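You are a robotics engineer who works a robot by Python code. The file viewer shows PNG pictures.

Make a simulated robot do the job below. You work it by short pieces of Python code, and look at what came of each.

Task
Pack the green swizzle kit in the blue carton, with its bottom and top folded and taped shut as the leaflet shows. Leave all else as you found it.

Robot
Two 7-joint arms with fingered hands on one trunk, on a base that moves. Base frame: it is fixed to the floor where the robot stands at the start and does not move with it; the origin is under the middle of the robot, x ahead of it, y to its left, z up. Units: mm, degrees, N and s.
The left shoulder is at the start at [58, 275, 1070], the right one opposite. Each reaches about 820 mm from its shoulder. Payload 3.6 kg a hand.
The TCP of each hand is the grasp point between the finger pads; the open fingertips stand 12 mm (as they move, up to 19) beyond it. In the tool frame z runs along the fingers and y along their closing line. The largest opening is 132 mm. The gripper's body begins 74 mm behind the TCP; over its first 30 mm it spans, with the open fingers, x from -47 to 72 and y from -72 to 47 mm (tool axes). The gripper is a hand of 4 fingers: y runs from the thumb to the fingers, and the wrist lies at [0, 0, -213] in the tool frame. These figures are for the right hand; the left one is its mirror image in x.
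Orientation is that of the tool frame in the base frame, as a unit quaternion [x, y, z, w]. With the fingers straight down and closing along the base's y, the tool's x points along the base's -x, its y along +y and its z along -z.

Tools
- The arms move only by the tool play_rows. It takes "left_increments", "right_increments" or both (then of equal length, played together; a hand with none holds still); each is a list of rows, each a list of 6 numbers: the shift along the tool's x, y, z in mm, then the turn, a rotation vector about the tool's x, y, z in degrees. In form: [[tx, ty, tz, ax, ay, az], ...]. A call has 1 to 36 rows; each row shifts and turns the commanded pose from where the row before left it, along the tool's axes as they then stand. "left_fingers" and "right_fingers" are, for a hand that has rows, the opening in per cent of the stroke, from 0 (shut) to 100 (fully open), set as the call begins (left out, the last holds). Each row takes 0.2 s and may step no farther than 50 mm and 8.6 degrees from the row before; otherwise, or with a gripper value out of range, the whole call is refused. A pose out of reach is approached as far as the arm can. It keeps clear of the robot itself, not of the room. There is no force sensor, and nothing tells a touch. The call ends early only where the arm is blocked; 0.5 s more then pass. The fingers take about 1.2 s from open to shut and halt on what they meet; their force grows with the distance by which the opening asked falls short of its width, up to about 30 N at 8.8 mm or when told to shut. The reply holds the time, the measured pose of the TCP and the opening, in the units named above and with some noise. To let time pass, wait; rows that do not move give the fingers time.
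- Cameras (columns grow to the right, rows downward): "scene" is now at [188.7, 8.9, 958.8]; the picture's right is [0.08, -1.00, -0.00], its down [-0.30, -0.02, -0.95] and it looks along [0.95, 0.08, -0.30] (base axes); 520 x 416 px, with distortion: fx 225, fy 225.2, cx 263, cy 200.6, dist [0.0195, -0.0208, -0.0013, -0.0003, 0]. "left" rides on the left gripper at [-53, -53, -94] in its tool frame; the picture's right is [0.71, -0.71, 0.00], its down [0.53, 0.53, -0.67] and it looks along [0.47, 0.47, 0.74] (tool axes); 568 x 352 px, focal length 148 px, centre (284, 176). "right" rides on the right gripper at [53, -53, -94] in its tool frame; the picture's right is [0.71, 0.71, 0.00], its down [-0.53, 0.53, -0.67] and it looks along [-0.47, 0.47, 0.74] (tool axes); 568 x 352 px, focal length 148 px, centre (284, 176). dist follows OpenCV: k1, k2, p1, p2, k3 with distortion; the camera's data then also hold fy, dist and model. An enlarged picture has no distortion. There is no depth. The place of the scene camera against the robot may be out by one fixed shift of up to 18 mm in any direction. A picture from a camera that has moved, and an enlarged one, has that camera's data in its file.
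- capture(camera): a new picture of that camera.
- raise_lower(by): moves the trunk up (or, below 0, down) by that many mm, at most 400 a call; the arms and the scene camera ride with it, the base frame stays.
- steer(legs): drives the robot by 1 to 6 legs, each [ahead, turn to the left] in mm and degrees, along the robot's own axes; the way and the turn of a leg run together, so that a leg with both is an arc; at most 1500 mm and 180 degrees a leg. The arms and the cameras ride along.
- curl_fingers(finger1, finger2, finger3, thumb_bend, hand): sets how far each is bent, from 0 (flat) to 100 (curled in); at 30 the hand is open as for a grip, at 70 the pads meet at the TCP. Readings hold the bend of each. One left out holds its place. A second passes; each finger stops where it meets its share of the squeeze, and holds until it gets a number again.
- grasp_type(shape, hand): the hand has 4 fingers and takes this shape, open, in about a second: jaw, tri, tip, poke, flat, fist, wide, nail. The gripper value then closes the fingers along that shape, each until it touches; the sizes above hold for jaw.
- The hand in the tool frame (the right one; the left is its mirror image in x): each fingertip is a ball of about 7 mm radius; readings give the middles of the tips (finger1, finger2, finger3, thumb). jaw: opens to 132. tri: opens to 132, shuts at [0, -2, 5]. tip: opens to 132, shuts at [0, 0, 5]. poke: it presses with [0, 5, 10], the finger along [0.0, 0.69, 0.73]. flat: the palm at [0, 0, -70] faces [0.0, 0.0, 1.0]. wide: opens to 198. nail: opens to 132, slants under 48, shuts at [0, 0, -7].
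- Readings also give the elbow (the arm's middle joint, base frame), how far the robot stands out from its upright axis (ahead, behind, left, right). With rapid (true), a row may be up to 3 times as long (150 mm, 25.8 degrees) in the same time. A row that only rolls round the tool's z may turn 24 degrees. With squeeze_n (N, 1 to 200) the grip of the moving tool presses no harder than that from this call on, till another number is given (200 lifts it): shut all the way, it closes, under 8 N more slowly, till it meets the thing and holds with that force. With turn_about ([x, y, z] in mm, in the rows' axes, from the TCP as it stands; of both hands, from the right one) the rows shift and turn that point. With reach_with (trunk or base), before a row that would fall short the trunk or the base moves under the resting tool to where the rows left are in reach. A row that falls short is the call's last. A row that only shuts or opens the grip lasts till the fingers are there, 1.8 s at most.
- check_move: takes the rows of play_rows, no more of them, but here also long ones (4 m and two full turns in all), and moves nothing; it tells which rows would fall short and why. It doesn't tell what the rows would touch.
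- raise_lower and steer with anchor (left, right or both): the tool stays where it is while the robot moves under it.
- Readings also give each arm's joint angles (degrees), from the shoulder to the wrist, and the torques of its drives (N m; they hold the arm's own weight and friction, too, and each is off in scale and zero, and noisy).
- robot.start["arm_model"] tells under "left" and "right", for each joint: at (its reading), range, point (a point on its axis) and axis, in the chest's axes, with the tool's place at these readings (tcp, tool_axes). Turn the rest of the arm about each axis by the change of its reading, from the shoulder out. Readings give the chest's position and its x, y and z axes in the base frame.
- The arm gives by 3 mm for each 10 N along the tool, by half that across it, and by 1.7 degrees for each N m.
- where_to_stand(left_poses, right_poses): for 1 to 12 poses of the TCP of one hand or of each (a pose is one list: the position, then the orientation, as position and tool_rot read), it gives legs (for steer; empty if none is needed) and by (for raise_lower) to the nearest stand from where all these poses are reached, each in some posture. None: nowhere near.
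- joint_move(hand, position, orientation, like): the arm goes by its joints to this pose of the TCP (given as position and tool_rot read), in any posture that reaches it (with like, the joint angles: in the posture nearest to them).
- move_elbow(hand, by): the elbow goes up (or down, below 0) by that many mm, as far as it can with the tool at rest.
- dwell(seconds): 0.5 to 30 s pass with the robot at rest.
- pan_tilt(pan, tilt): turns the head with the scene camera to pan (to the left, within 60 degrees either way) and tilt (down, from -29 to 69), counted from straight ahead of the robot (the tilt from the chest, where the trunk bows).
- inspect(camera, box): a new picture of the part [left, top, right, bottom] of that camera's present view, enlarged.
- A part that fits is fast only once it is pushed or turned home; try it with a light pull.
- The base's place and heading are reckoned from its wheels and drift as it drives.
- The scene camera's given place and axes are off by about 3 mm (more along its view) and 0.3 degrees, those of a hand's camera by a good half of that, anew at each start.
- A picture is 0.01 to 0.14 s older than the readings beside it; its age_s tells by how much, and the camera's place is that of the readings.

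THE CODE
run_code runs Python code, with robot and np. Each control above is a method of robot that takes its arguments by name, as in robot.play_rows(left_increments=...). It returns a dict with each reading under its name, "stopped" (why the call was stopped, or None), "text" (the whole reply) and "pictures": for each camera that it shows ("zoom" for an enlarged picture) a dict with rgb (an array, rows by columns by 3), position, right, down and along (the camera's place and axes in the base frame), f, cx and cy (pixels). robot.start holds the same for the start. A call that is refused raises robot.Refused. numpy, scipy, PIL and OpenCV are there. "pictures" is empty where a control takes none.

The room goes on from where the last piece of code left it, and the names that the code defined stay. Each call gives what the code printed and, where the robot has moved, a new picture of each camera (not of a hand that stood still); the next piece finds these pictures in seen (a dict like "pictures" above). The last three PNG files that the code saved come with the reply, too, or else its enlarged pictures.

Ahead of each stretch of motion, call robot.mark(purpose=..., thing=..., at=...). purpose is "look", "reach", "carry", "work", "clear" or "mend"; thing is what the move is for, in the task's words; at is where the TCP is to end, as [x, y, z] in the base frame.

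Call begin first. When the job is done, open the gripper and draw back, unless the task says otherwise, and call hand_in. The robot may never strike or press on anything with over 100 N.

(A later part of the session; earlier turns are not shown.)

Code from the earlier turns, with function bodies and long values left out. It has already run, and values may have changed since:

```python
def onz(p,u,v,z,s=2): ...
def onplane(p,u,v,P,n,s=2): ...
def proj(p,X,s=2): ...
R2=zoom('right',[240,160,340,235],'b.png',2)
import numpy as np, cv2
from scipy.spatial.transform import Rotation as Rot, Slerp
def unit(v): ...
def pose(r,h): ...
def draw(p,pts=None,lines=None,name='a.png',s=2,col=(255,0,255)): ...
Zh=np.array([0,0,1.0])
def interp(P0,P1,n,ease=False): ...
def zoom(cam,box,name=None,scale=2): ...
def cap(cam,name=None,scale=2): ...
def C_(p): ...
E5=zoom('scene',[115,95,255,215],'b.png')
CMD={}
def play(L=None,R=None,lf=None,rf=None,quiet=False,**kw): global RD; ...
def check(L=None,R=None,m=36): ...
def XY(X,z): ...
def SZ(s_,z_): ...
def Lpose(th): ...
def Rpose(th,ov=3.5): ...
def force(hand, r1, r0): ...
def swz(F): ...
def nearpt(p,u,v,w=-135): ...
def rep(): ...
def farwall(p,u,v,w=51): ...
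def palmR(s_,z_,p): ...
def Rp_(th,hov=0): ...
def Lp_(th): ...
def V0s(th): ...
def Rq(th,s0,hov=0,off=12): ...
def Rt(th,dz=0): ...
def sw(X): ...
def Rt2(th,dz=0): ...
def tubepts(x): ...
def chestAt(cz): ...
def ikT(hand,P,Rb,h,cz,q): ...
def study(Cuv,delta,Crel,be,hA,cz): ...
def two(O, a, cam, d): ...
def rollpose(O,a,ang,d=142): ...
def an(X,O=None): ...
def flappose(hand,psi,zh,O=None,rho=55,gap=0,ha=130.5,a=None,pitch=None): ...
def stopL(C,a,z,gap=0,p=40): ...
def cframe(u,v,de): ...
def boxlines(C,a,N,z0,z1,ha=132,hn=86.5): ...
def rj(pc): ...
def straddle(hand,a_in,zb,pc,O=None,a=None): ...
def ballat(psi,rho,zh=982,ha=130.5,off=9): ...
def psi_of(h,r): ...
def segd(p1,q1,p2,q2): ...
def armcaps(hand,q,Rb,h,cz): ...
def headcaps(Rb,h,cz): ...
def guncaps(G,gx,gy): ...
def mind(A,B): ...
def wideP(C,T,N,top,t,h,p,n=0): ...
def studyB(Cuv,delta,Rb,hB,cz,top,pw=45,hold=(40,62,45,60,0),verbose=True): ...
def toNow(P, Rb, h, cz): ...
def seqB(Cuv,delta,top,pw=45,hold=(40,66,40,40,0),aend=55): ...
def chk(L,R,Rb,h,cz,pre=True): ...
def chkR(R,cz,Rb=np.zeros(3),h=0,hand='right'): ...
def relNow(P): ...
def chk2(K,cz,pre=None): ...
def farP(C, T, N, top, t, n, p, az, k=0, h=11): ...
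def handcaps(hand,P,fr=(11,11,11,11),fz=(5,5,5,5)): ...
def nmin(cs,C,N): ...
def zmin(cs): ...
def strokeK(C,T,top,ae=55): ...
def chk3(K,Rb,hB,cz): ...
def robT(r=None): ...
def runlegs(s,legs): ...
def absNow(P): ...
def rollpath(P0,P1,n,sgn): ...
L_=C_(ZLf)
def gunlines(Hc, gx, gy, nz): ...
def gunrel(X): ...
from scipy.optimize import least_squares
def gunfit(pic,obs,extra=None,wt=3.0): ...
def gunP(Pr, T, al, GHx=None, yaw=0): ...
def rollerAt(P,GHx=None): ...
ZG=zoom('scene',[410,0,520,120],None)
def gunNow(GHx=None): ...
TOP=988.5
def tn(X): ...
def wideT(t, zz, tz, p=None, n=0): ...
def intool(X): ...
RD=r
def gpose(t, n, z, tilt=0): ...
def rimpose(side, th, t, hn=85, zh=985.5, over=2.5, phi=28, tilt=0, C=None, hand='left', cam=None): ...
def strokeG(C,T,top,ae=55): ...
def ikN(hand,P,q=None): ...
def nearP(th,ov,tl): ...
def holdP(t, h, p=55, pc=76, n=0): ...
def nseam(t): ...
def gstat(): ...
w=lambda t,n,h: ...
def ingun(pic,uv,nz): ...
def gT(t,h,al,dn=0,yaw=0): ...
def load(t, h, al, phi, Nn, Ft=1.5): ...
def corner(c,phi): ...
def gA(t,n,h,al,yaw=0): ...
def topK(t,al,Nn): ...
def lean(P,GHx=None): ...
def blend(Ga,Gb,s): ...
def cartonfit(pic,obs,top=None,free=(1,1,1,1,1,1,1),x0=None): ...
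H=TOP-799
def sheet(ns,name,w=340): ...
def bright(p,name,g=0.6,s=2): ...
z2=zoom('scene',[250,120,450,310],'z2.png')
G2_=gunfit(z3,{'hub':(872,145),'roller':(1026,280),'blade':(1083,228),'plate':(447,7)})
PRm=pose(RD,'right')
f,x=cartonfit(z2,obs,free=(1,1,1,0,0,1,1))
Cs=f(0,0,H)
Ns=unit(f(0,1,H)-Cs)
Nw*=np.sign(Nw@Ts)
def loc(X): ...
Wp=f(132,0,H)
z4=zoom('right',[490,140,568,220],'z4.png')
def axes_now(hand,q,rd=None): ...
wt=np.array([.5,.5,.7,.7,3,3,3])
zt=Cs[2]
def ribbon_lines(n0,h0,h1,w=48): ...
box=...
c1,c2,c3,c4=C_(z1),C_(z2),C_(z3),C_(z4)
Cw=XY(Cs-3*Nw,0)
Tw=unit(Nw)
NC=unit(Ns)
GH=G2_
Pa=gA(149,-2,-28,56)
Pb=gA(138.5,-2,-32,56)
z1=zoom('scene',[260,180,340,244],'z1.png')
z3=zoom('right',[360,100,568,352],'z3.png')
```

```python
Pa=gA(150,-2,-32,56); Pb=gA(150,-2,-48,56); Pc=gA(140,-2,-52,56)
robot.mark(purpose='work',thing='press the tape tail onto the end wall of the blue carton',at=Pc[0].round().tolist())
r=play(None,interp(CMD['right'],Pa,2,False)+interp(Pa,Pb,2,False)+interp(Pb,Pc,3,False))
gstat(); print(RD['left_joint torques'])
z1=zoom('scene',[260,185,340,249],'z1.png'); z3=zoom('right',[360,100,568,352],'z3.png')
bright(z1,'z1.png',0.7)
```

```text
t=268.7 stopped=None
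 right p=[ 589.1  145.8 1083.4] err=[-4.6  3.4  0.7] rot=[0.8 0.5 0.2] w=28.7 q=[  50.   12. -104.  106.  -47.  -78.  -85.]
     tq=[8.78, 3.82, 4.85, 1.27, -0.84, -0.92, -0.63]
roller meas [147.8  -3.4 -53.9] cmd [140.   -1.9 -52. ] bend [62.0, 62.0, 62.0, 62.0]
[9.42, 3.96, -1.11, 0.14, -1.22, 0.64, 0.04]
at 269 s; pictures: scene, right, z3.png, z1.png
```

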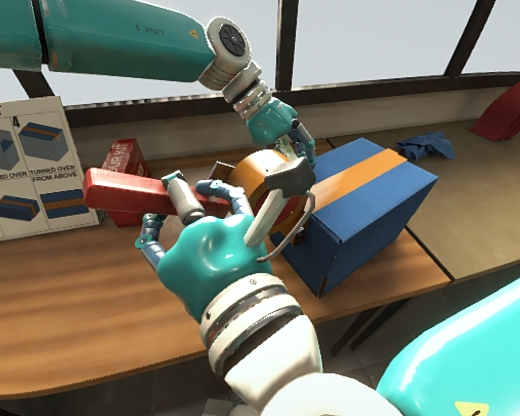

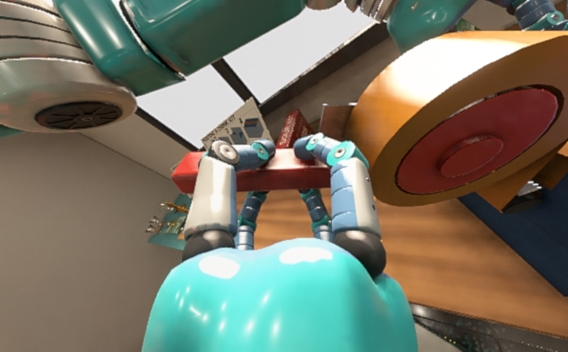

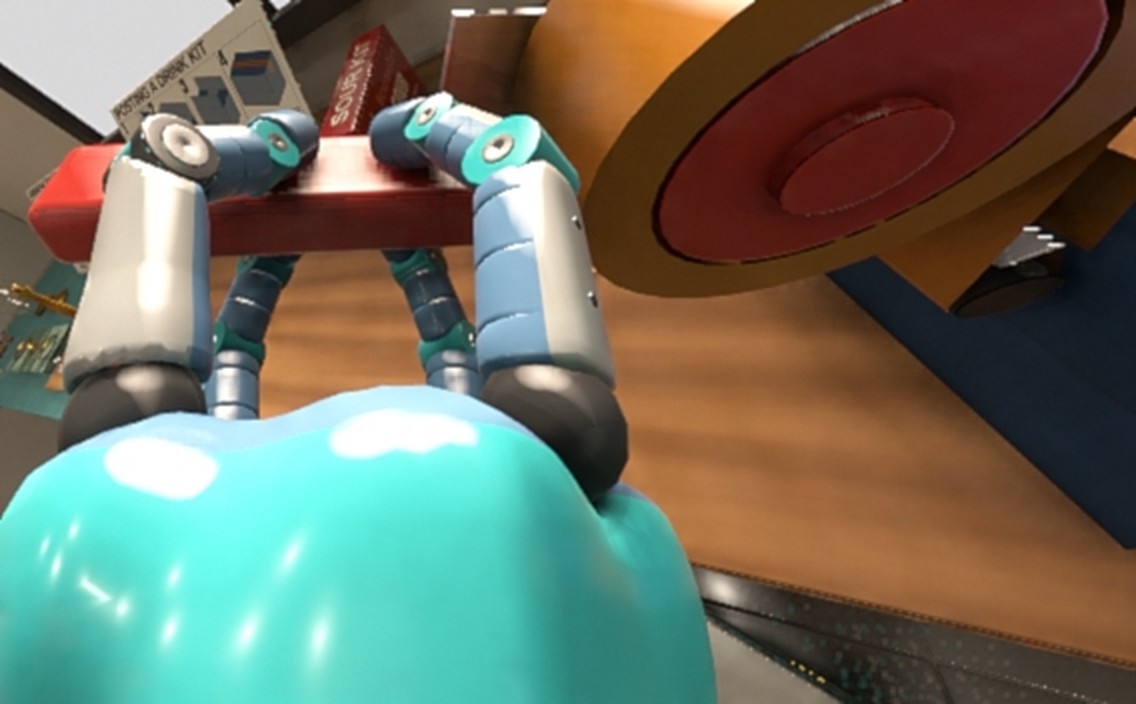

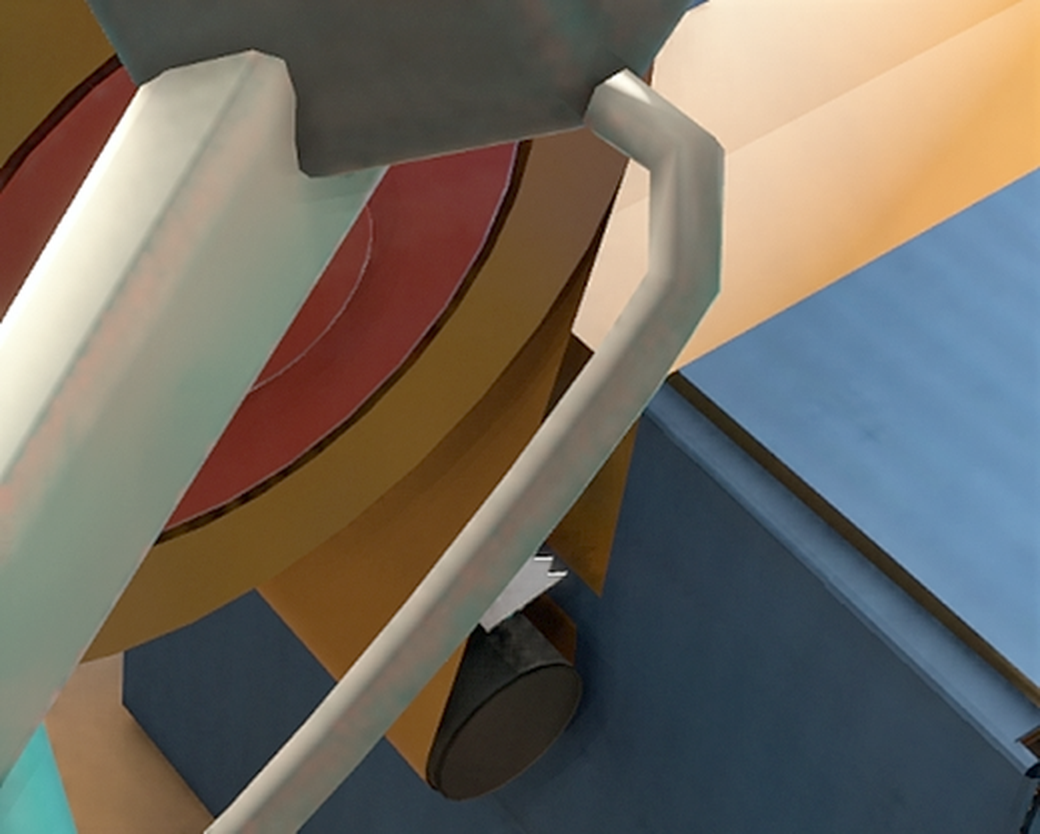

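```python
z4=zoom('right',[490,140,568,220],'z4.png'); bright(z4,'z4.png')
c1=C_(z1)
for nm,uv in [('cell bot near',(603,597)),('ribbon top',(577,630)),('roller',(503,732))]:
    print(nm,[loc(onplane(c1,*uv,Wp+d*Nw,Nw)) for d in (0,2,4,12.3)])
G3_=gunfit(z3,{'hub':(867,158),'roller':(1008,297),'blade':(1066,243),'plate':(452,11)})
PRm=pose(RD,'right'); print('roller by fit',tn(rollerAt(PRm,G3_)).round(1),'lean',lean(PRm,G3_),(np.array([Tw,NC,Zh])@(PRm[1]@G3_[1])[:,2]*100).round(1))
```

```text
cell bot near [array([132. , -26.9, -40.2]), array([134. , -28.6, -37.1]), array([136. , -30.4, -33.9]), array([144.3, -37.6, -20.6])]
ribbon top [array([132. , -23.8, -50.6]), array([134. , -25.5, -47.3]), array([136. , -27.3, -44. ]), array([144.3, -34.6, -30.3])]
roller [array([132. , -14.3, -84.5]), array([134. , -16.1, -80.8]), array([136. , -18. , -77.2]), array([144.3, -25.7, -62. ])]
rot about gx,gy,nz [2.3 2.4 0.6] shift [-0.1  1.4 -0.2] res [-0.4  0.5  0.8 -0.7 -0.4  0.1  0.3  1.2]
roller by fit [149.8  -3.9 -57.4] lean 53.54099478754188 [  -0.6 -100.     0.6]
at 269 s; pictures: z4.png
```

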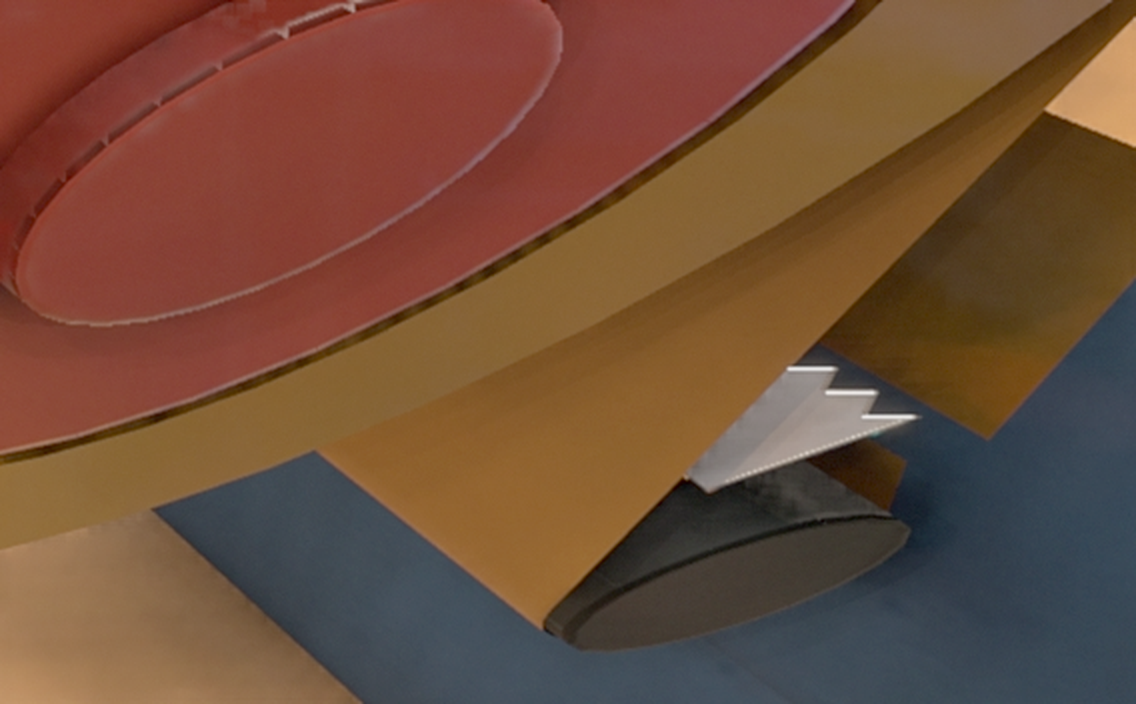

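```python
Pa=gA(149,-2,-47,56); Pb=gA(149,-2,-40,56); Pc=gA(140,-2,-40,56)
robot.mark(purpose='work',thing='press the tape tail onto the end wall of the blue carton',at=Pc[0].round().tolist())
r=play(None,interp(CMD['right'],Pa,2,False)+interp(Pa,Pb,1,False)+interp(Pb,Pc,3,False))
gstat(); print(RD['left_joint torques'])
z1=zoom('scene',[260,185,340,249],'z1.png'); z4=zoom('right',[490,140,568,220],'z4.png'); bright(z4,'z4.png')
bright(z1,'z1.png',0.7)
```

```text
t=270.4 stopped=None
 right p=[ 589.2  145.8 1095.7] err=[-4.5  3.4  1. ] rot=[0.8 0.5 0.2] w=28.7 q=[  51.   13. -103.  108.  -46.  -78.  -87.]
     tq=[8.7, 3.81, 4.83, 1.46, -0.85, -0.89, -0.58]
roller meas [147.8  -3.2 -41.7] cmd [140.   -1.9 -40. ] bend [62.0, 62.0, 62.0, 62.0]
[9.25, 4.67, -0.79, 0.21, -1.29, 0.6, -0.02]
at 270 s; pictures: scene, right, z4.png, z1.png
```

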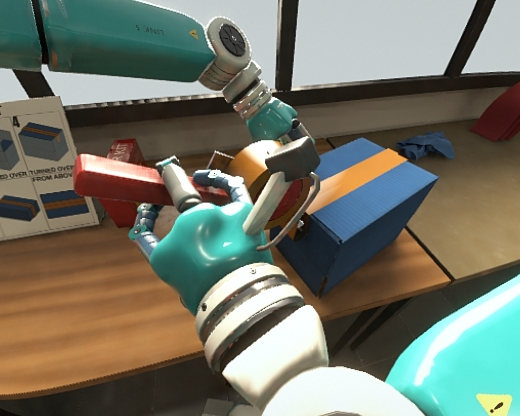

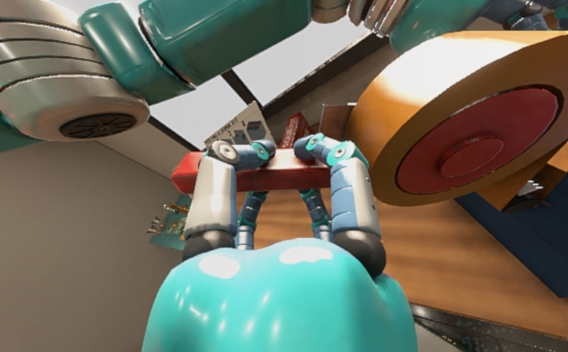

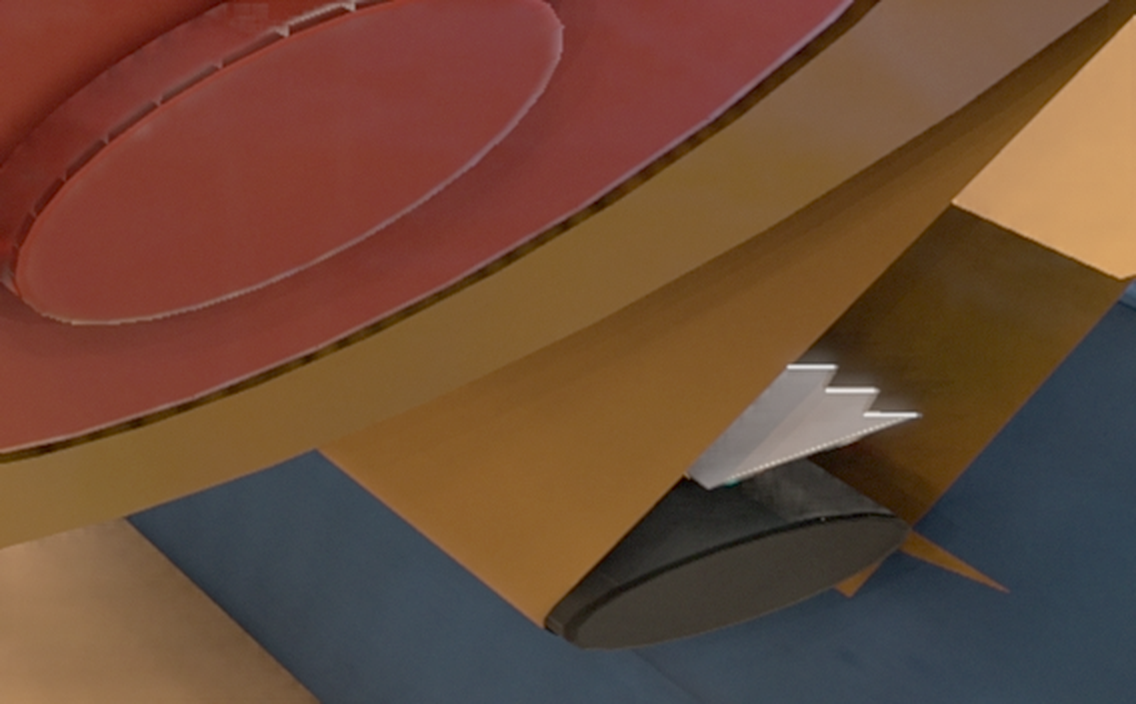

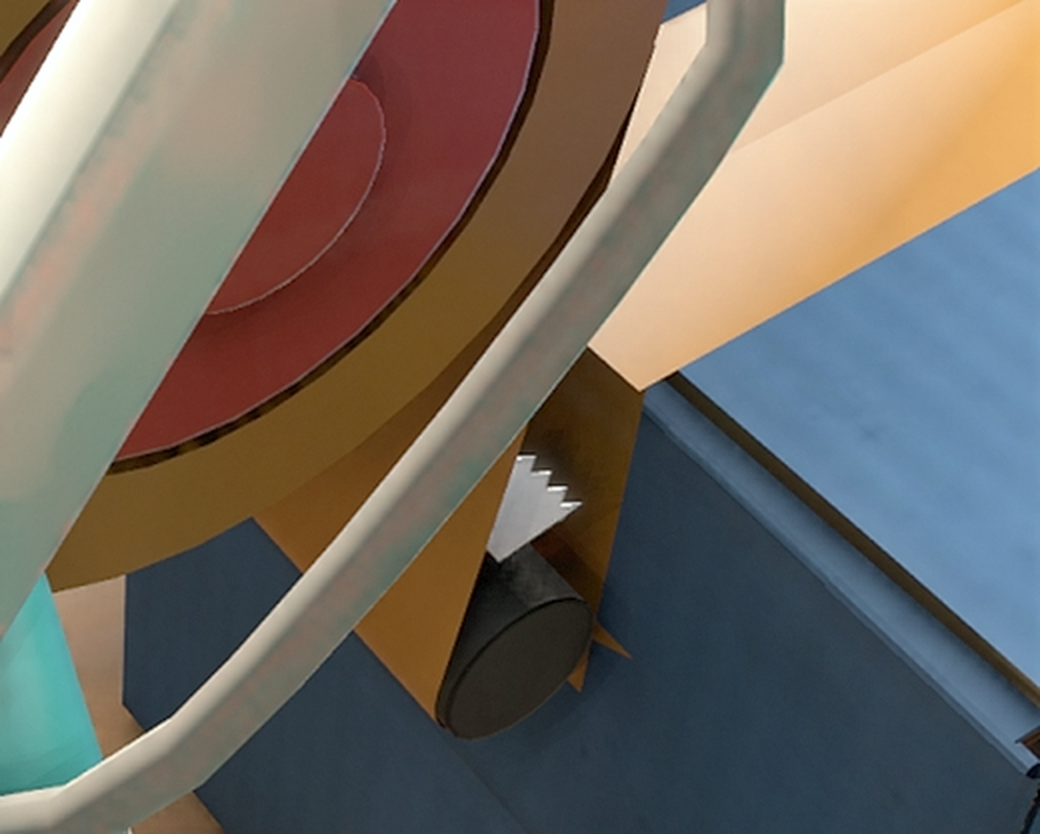

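```python
def guncaps2(P,GHx=None):
    o,Rg=GH if GHx is None else GHx; w=lambda *x:P[0]+P[1]@(o+Rg@np.array(x,float))
    L=[('handle',w(-60,0,0),w(60,0,0),19),('roller',w(229,-32,-24),w(229,-32,24),13)]
    for a in np.linspace(0,2*np.pi,12,endpoint=False): L.append(('roll',w(123+48*np.cos(a),27+48*np.sin(a),-22),w(123+48*np.cos(a),27+48*np.sin(a),22),7))
    L.append(('plate',w(50,38,-26),w(50,-22,-26),3))
    return L
K=[gA(149,-2,-40,56),gA(152,-2,-56,50),gA(152,-2,-60,37),gA(142.5,-2,-60,33)]
PLm=pose(RD,'left'); hl=handcaps('left',PLm)+armcaps('left',RD['left_joint angles'],RD['robot x, y, heading'][:2],RD['robot x, y, heading'][2],1387)
for P in K:
    hubX=P[0]+P[1]@(GH[0]+GH[1]@np.array([123,27,0])); hb=tn(hubX)
    print(mind(hl,guncaps2(P)),mind(hl,handcaps('right',P,fr=(21,)*4)),'roll-edge',round(np.hypot(hb[0]-137,hb[2])-54),ikN('right',P)[1])
rows=interp(CMD['right'],K[0],1,False)+interp(K[0],K[1],2,False)+interp(K[1],K[2],4,False)+interp(K[2],K[3],3,False)
print(check(None,rows))
```

```text
(20, 'f2p', 'roll') (88, 'fore', 'f4') roll-edge 42 1.8198773652309366e-13
(12, 'f2p', 'roll') (88, 'fore', 'f4') roll-edge 28 1.3923737144427707e-13
(12, 'f2', 'roll') (80, 'fore', 'f4') roll-edge 14 1.7053025658242404e-13
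(12, 'f2', 'roll') (80, 'palm', 'f1') roll-edge 9 2.360884497795176e-13
every row is in reach (10 rows)
True
at 270 s; pictures: scene
```

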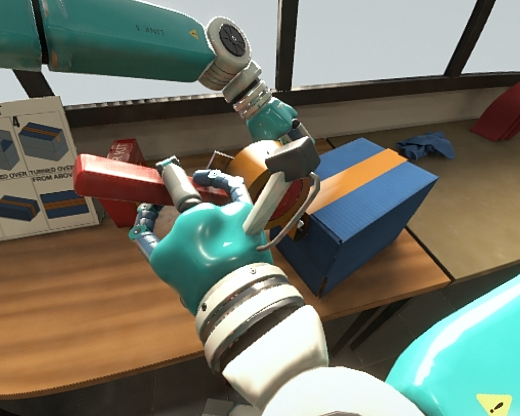

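```python
robot.mark(purpose='work',thing='cut the tape with the blade of the tape gun',at=K[3][0].round().tolist())
r=play(None,rows)
gstat(); print(RD['left_joint torques'])
z1=zoom('scene',[260,185,340,249],'z1.png'); z4=zoom('right',[470,130,568,230],'z4.png'); bright(z4,'z4.png')
bright(z1,'z1.png',0.7)
```

```text
t=272.9 stopped=None
 right p=[ 623.7   91.9 1127.8] err=[-6.7  5.7  3.2] rot=[1.3 0.2 0.7] w=28.8 q=[ 51.  27. -97. 117. -46. -68. -65.]
     tq=[8.15, 11.7, 3.74, -1.33, 0.25, -1.42, -0.61]
roller meas [155.1  -1.7 -58.5] cmd [142.5  -1.9 -60. ] bend [63.0, 62.0, 62.0, 62.0]
[8.61, 4.68, -1.17, 0.03, -1.19, 1.09, 0.03]
at 273 s; pictures: scene, right, z4.png, z1.png
```

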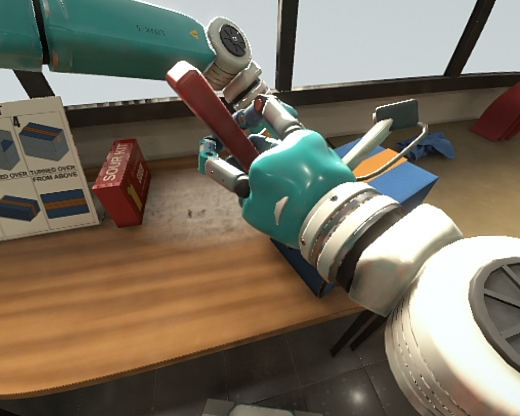

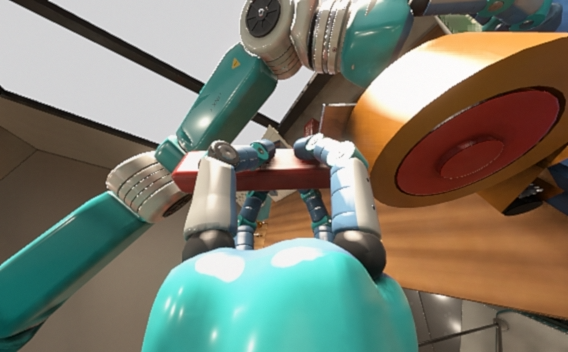

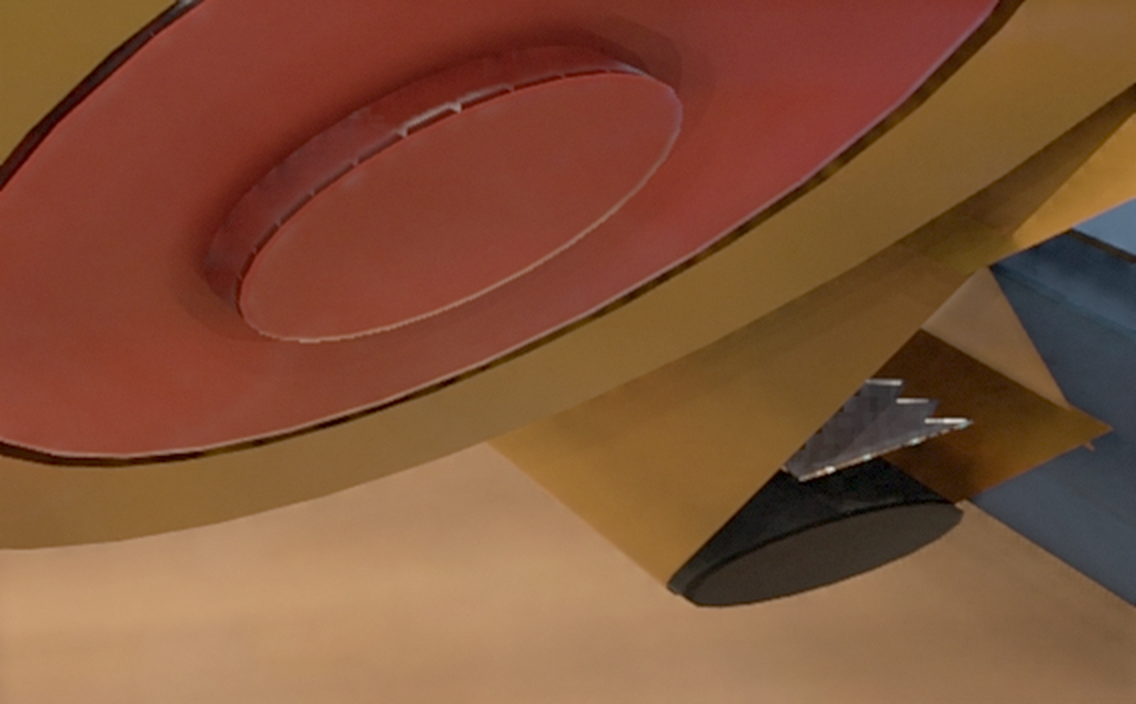

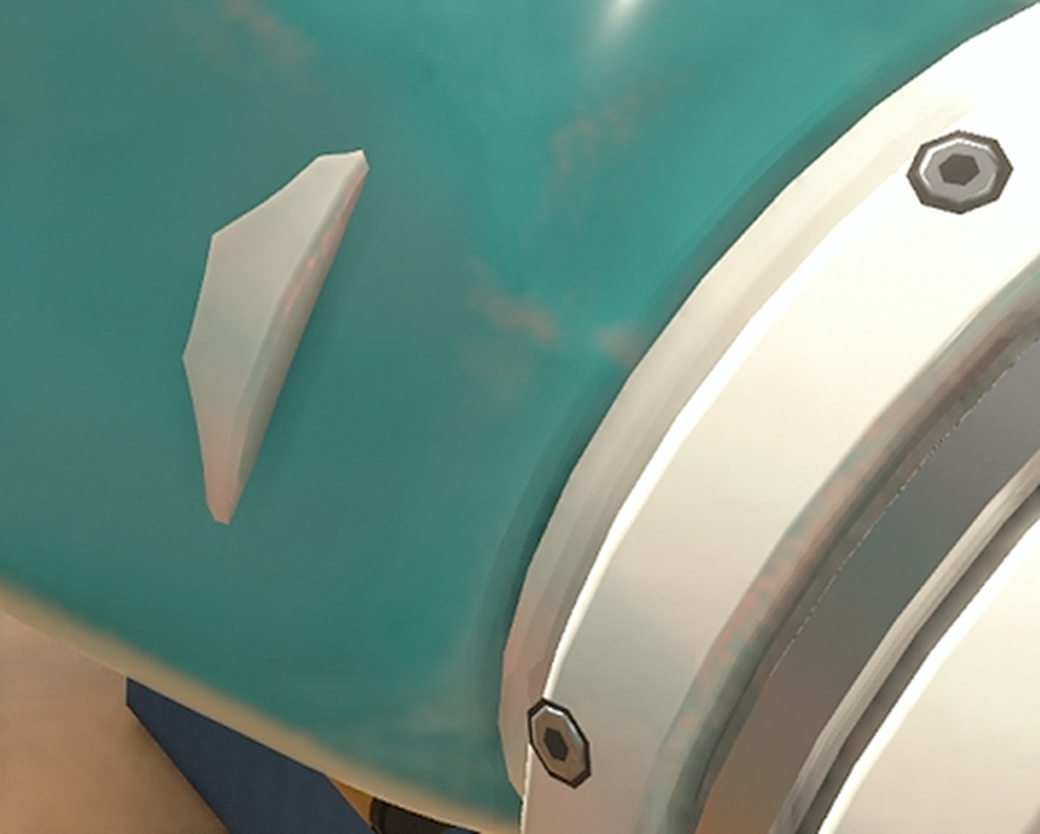

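```python
z3=zoom('right',[360,100,568,352],'z3.png')
zl=zoom('left',[130,100,330,300],'zl.png'); pl=cap('left','l.png')
```

```text
at 273 s; pictures: z3.png, zl.png, l.png
```

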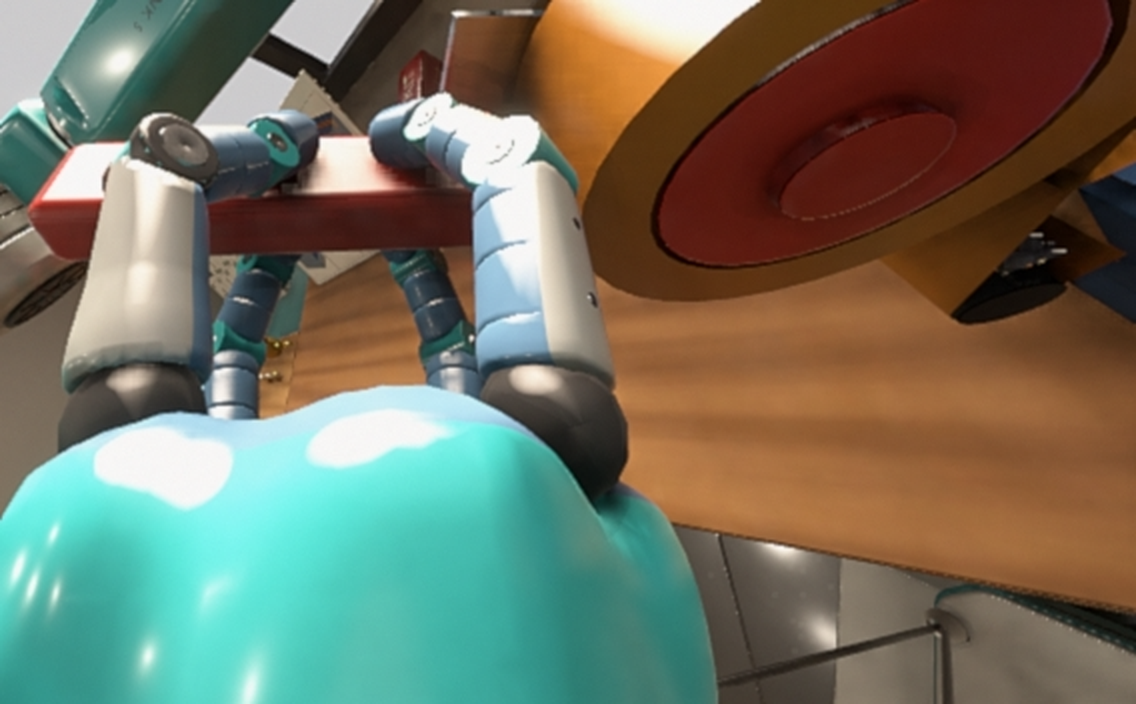

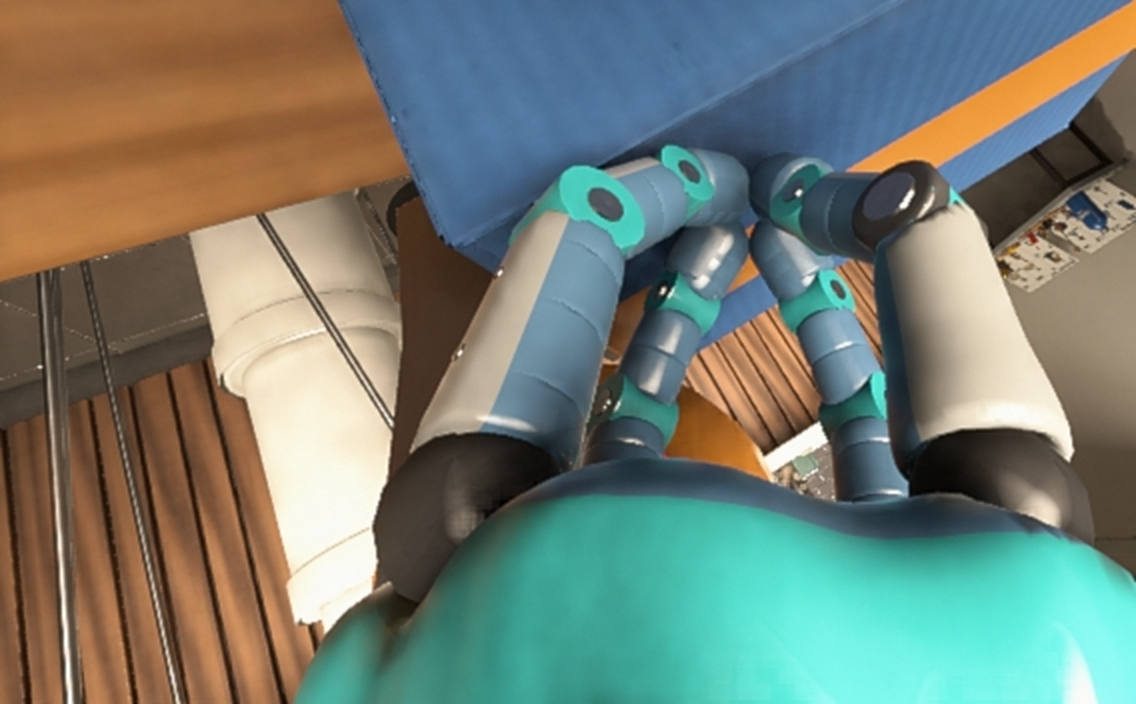

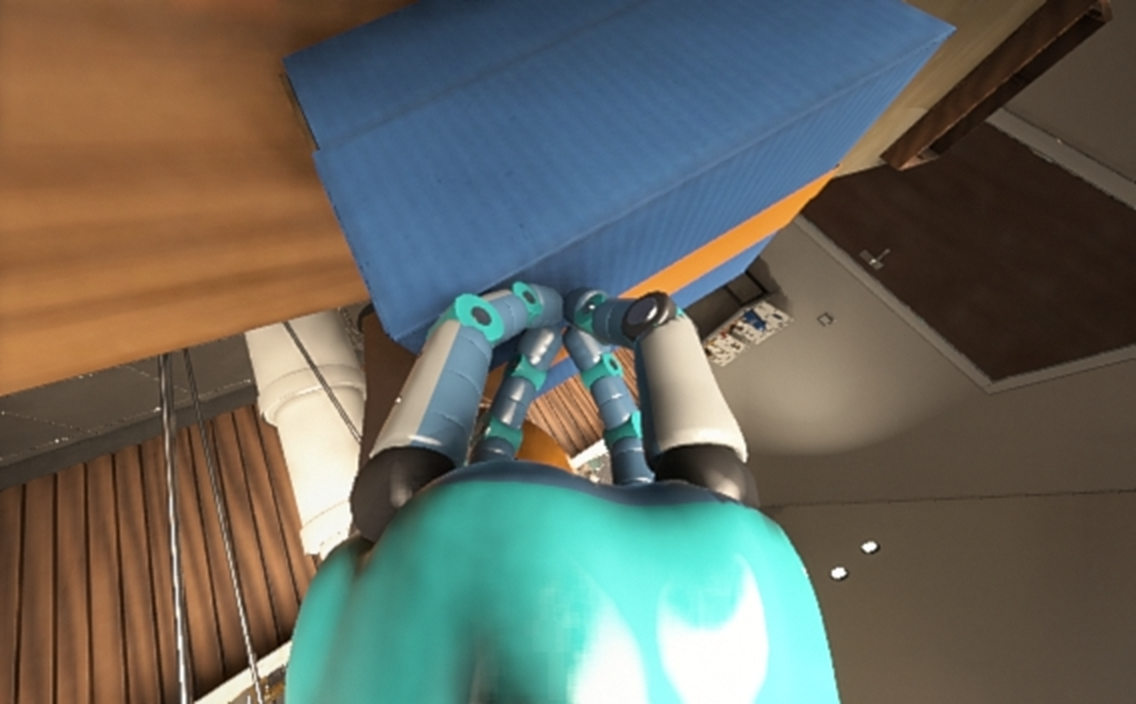

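```python
G4_=gunfit(z3,{'hub':(868,165),'roller':(1010,302),'blade':(1067,250),'plate':(453,13)})
PRm=pose(RD,'right'); print('roller by fit',tn(rollerAt(PRm,G4_)).round(1),'lean',lean(PRm,G4_),(np.array([Tw,NC,Zh])@(PRm[1]@G4_[1])[:,2]*100).round(1))
gw=lambda *x:PRm[0]+PRm[1]@(G4_[0]+G4_[1]@np.array(x,float))
print('hub',tn(gw(124,27.5,0)).round(1),'blade',tn(gw(218.5,-7.3,0)).round(1))
Rw=PRm[1]@G4_[1]; o=gw(0,0,0)
print('carton edge in gun frame',[(Rw.T@(XY(Cw+t*Tw,TOP+h)-o)).round(1) for t,h in [(133,0),(137,0),(134,-6)]])
c4=C_(z4)
for nm,uv in [('tape corner',(990,268)),('tape end',(1090,447)),('anchor',(1112,430))]:
    print(nm,[tn(onplane(c4,*uv,XY(Cw+n*NC,0),NC)).round(1) for n in (-24,-27,-30)])
cl_=C_(zl)
for uv in [(398,208),(400,330),(385,480),(415,198),(440,242),(500,275),(612,350),(700,392),(770,470)]:
    X=onplane(cl_,*uv,gw(0,0,-27),Rw[:,2]); print(uv,(Rw.T@(X-o)).round(0),tn(X).round(0))
draw(cl_,lines=gunNow(G4_),name='a.png')
qj=RD['right_joint angles']; dt=np.array(RD['right_joint torques'])-np.array([9.16, -3, 4.54, 3.52, -1.21, -0.19, -0.2])
ax,tcp=axes_now('right',qj)
Jt=np.array([np.r_[np.cross(a,(tcp-p)/1000),a] for a,p in ax]); wv=np.linalg.lstsq(Jt*wt[:,None],-dt*wt,rcond=None)[0]; B=np.array([Tw,NC,Zh])
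print('force on hand TNZ',(B@wv[:3]).round(1),'moment',(B@wv[3:]).round(2),'tcp',tn(tcp).round(), 'err',(B@(PRm[0]-CMD['right'][0])).round(1))
```

```text
rot about gx,gy,nz [2.7 2.  0.7] shift [-0.2  2.2 -0.5] res [-0.4  0.7  0.4 -0.6  0.  -0.4  0.4  2.4]
roller by fit [157.3  -2.9 -60.3] lean 30.38953670893683 [  -0.7 -100.    -0.3]
hub [158.7  -2.2  60.6] blade [140.9  -1.8 -38.5]
carton edge in gun frame [array([189.3,  19. ,  -1.9]), array([187.3,  15.5,  -1.9]), array([194. ,  15.1,  -1.9])]
tape corner [array([132.9, -24. , -11.6]), array([134.3, -27. ,  -3.3]), array([135.7, -30. ,   5. ])]
tape end [array([132.9, -24. , -72.4]), array([134.3, -27. , -61.5]), array([135.7, -30. , -50.7])]
anchor [array([131. , -24. , -69.1]), array([132.5, -27. , -58.4]), array([134. , -30. , -47.7])]
(398, 208) [227. -42. -27.] [167.  25. -63.]
(400, 330) [188. -33. -27.] [179.  25. -25.]
(385, 480) [148. -29. -27.] [195.  25.  11.]
(415, 198) [230. -37. -27.] [161.  25. -64.]
(440, 242) [215. -27. -27.] [160.  25. -45.]
(500, 275) [204.  -7. -27.] [148.  25. -26.]
(612, 350) [181.  28. -27.] [129.  25.  12.]
(700, 392) [169.  53. -27.] [114.  25.  35.]
(770, 470) [149.  71. -27.] [108.  25.  61.]
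force on hand TNZ [35.9  9.1  0.4] moment [-1.3  0.1 -6.1] tcp [237.  -6. 141.] err [ 8.4 -2.5  3.2]
at 273 s; pictures: a.png
```

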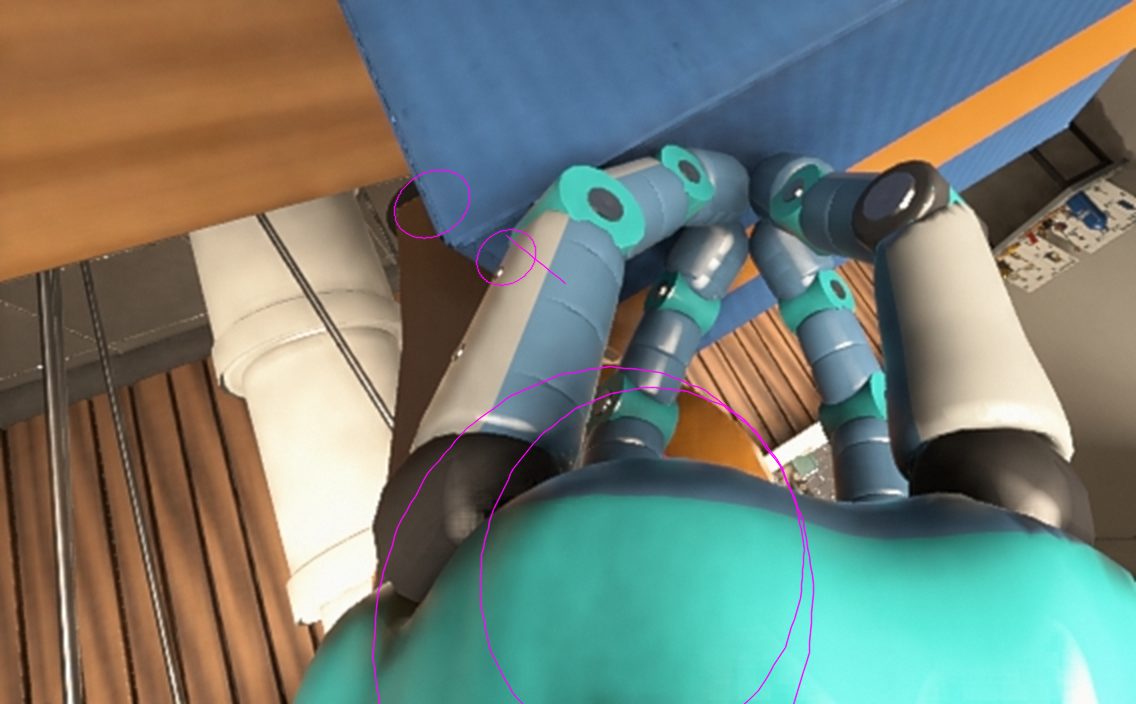

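```python
cg=C_(ZG)
# pose of the gun in picture ZG from its features
P0g=None
obsg=[((124.9,28.3,28.5),(960,200)),((230,-31.9,26),(452,735)),((218.3,-7.1,25),(538,672))]
circ=[((124,27.5,24),54,[(698,450),(735,486),(800,455),(900,365),(1000,272),(745,310),(830,180),(930,50)]),((124,27.5,-24),54,[(487,380),(510,435),(510,265),(555,180),(620,65)]),((229.5,-32,-25),12.3,[(235,700),(245,672),(270,640)]),((229.5,-32,25),12.3,[(410,778),(425,735),(485,688),(495,705),(460,760)])]
tt=np.linspace(0,2*np.pi,181)
def resg(x):
    Rm=Rot.from_rotvec(x[:3]).as_matrix(); e=[]
    for q,uv in obsg: e+=list(proj(cg,x[3:]+Rm@np.array(q))[0]-uv)
    for c,r_,uvs in circ:
        pts=np.array([proj(cg,x[3:]+Rm@(np.array(c)+r_*np.array([np.cos(t),np.sin(t),0])))[0] for t in tt[::3]])
        for uv in uvs:
            dd=[]
            a=pts[:-1]; b=pts[1:]; s=np.clip(((uv-a)*(b-a)).sum(1)/((b-a)**2).sum(1),0,1); e.append(np.linalg.norm(a+s[:,None]*(b-a)-uv,axis=1).min())
    return np.array(e)
best=None
cp=np.array(cg['position']); al_=np.array(cg['along']); rt=np.array(cg['right']); dn=np.array(cg['down'])
for dd in (300,450):
  for mix in (0.5,1.0):
    gx=unit(dn*0.8-rt*0.4); nz=unit(rt-al_*mix); nz=unit(nz-gx*(nz@gx)); Rm=np.array([gx,np.cross(nz,gx),nz]).T
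    x0=np.r_[Rot.from_matrix(Rm).as_rotvec(),cp+al_*dd-Rm@np.array([180,0,0])]
    s=least_squares(resg,x0,max_nfev=40)
    if best is None or s.cost<best.cost: best=s
print(best.cost,best.fun.round(0))
Rm=Rot.from_rotvec(best.x[:3]).as_matrix(); og=best.x[3:]
for uv in [(510,435),(482,463),(472,485),(462,503),(440,522),(250,655),(355,495),(560,180)]:
    X=onplane(cg,*uv,og+Rm@np.array([0,0,-26]),Rm[:,2]); print(uv,(Rm.T@(X-og)).round(0))
bright(L_,'b.png',0.5); bright(E5,'c.png',0.5); bright(R2,'a.png',0.5)
```

```text
160.92871501021807 [4. 4. 3. 5. 2. 5. 1. 3. 1. 4. 7. 1. 5. 6. 1. 1. 5. 1. 6. 2. 2. 2. 1. 3. 2. 1. 3.]
(510, 435) [178.  21. -26.]
(482, 463) [184.  16. -26.]
(472, 485) [189.  17. -26.]
(462, 503) [193.  17. -26.]
(440, 522) [198.  12. -26.]
(250, 655) [225. -43. -26.]
(355, 495) [187. -35. -26.]
(560, 180) [125. -21. -26.]
at 273 s; pictures: b.png, c.png, a.png
```

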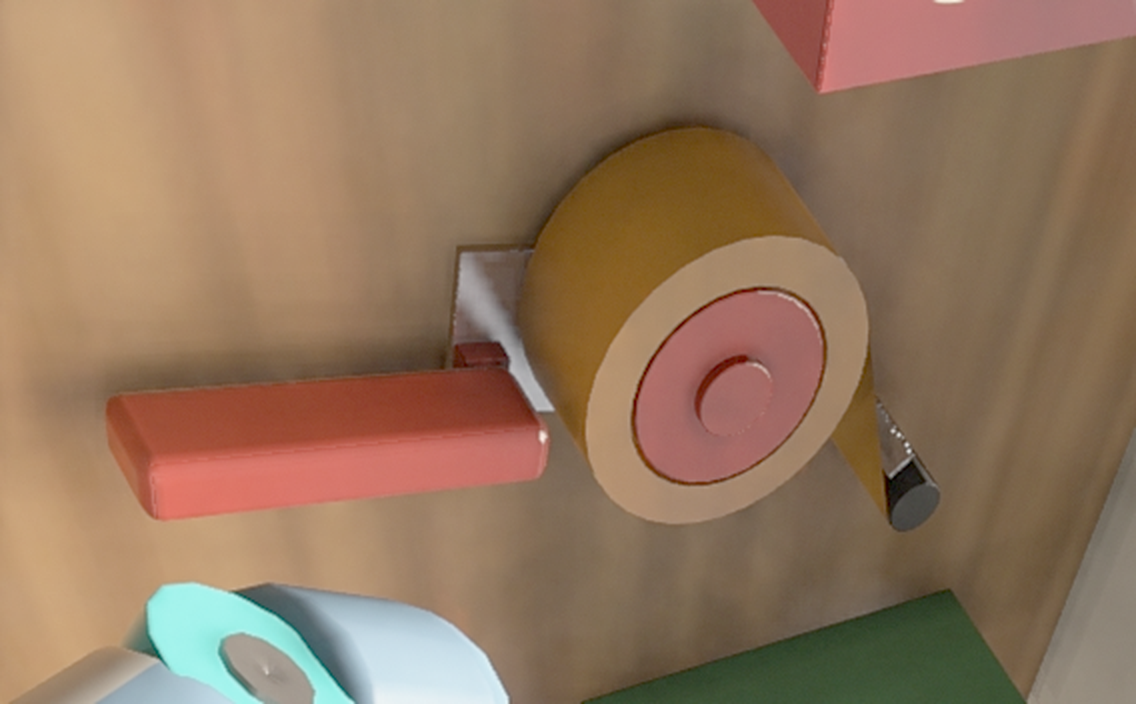

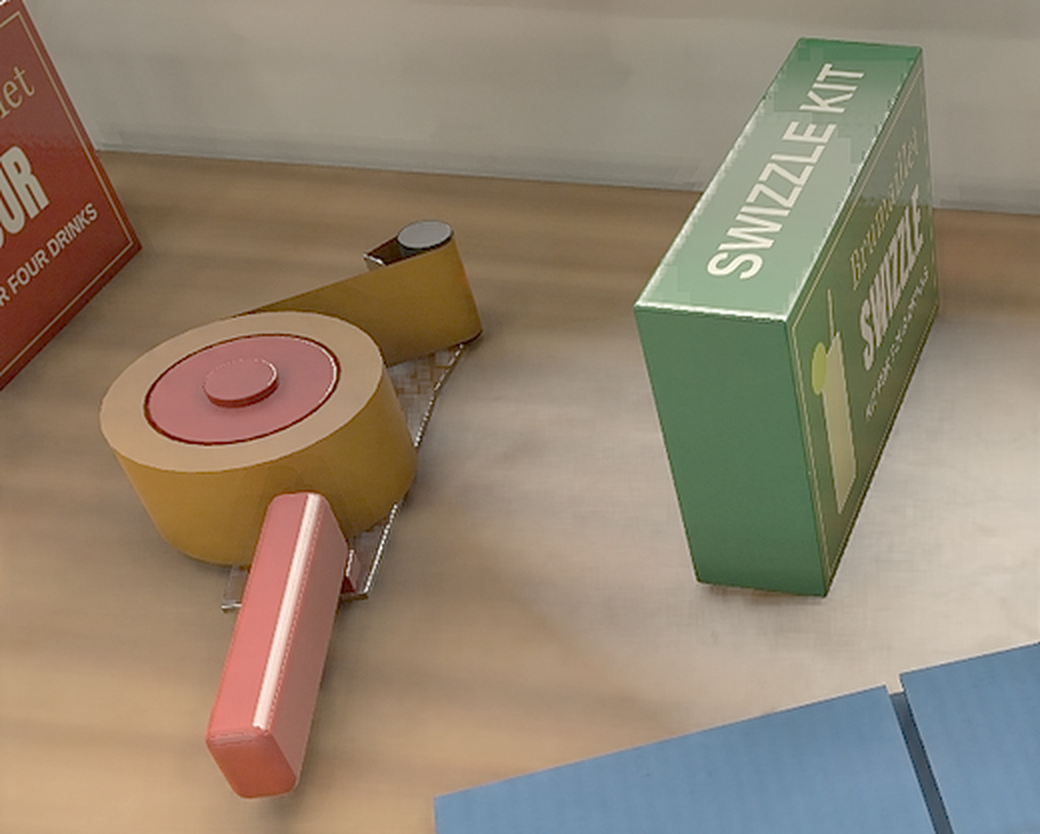

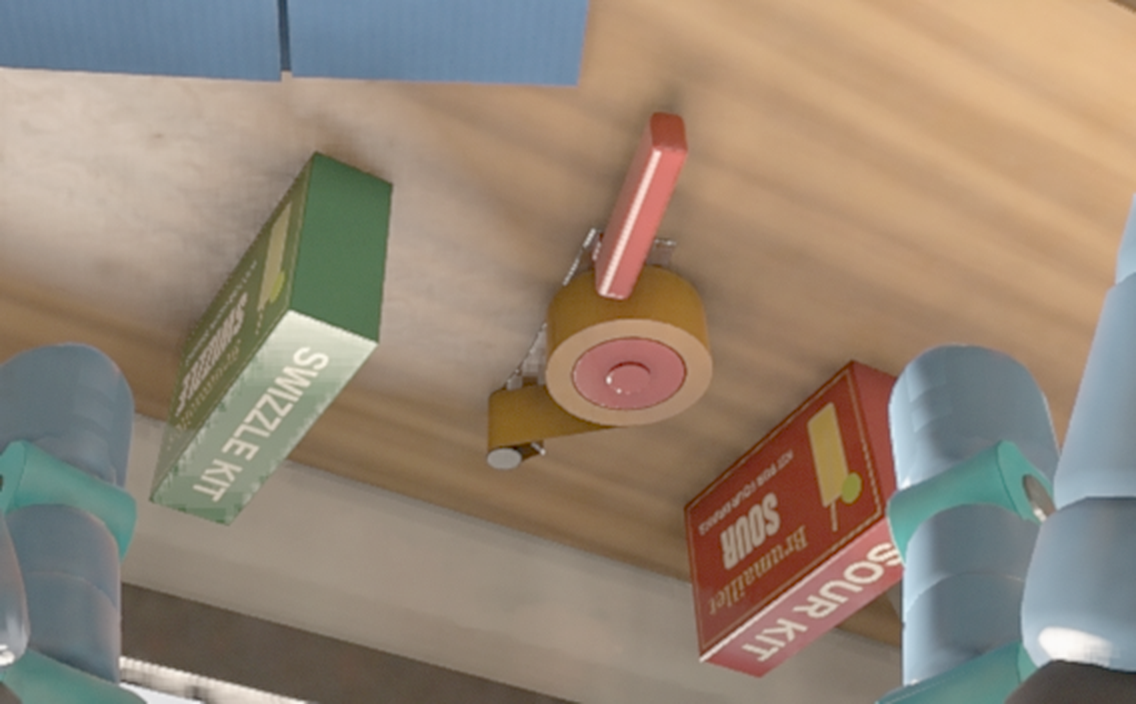

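```python
K=[gA(154,-2,-62,38),gA(154,-2,-73,40.5),gA(145.5,-2,-73,40.5)]
rows=interp(CMD['right'],K[0],2,False)+interp(K[0],K[1],2,False)+interp(K[1],K[2],3,False)
robot.mark(purpose='work',thing='cut the tape with the blade of the tape gun',at=K[2][0].round().tolist())
r=play(None,rows)
gstat(); print(RD['left_joint torques'])
z3=zoom('right',[360,100,568,352],'z3.png'); z4=zoom('right',[470,130,568,230],'z4.png'); bright(z4,'z4.png')
z1=zoom('scene',[260,195,340,259],'z1.png'); bright(z1,'z1.png',0.7)
```

```text
t=274.8 stopped=None
 right p=[ 610.   111.8 1100.4] err=[-5.2  2.3  2. ] rot=[ 0.6 -0.1  0.4] w=29.4 q=[  49.   21. -100.  111.  -49.  -71.  -72.]
     tq=[8.84, 5.87, 4.86, 1.33, -0.59, -0.9, -0.39]
roller meas [151.6  -3.  -71.8] cmd [145.5  -1.9 -73. ] bend [63.0, 62.0, 62.0, 62.0]
[8.29, 4.65, -1.04, 0.21, -1.31, 0.84, 0.03]
at 275 s; pictures: scene, right, z3.png, z4.png, z1.png
```

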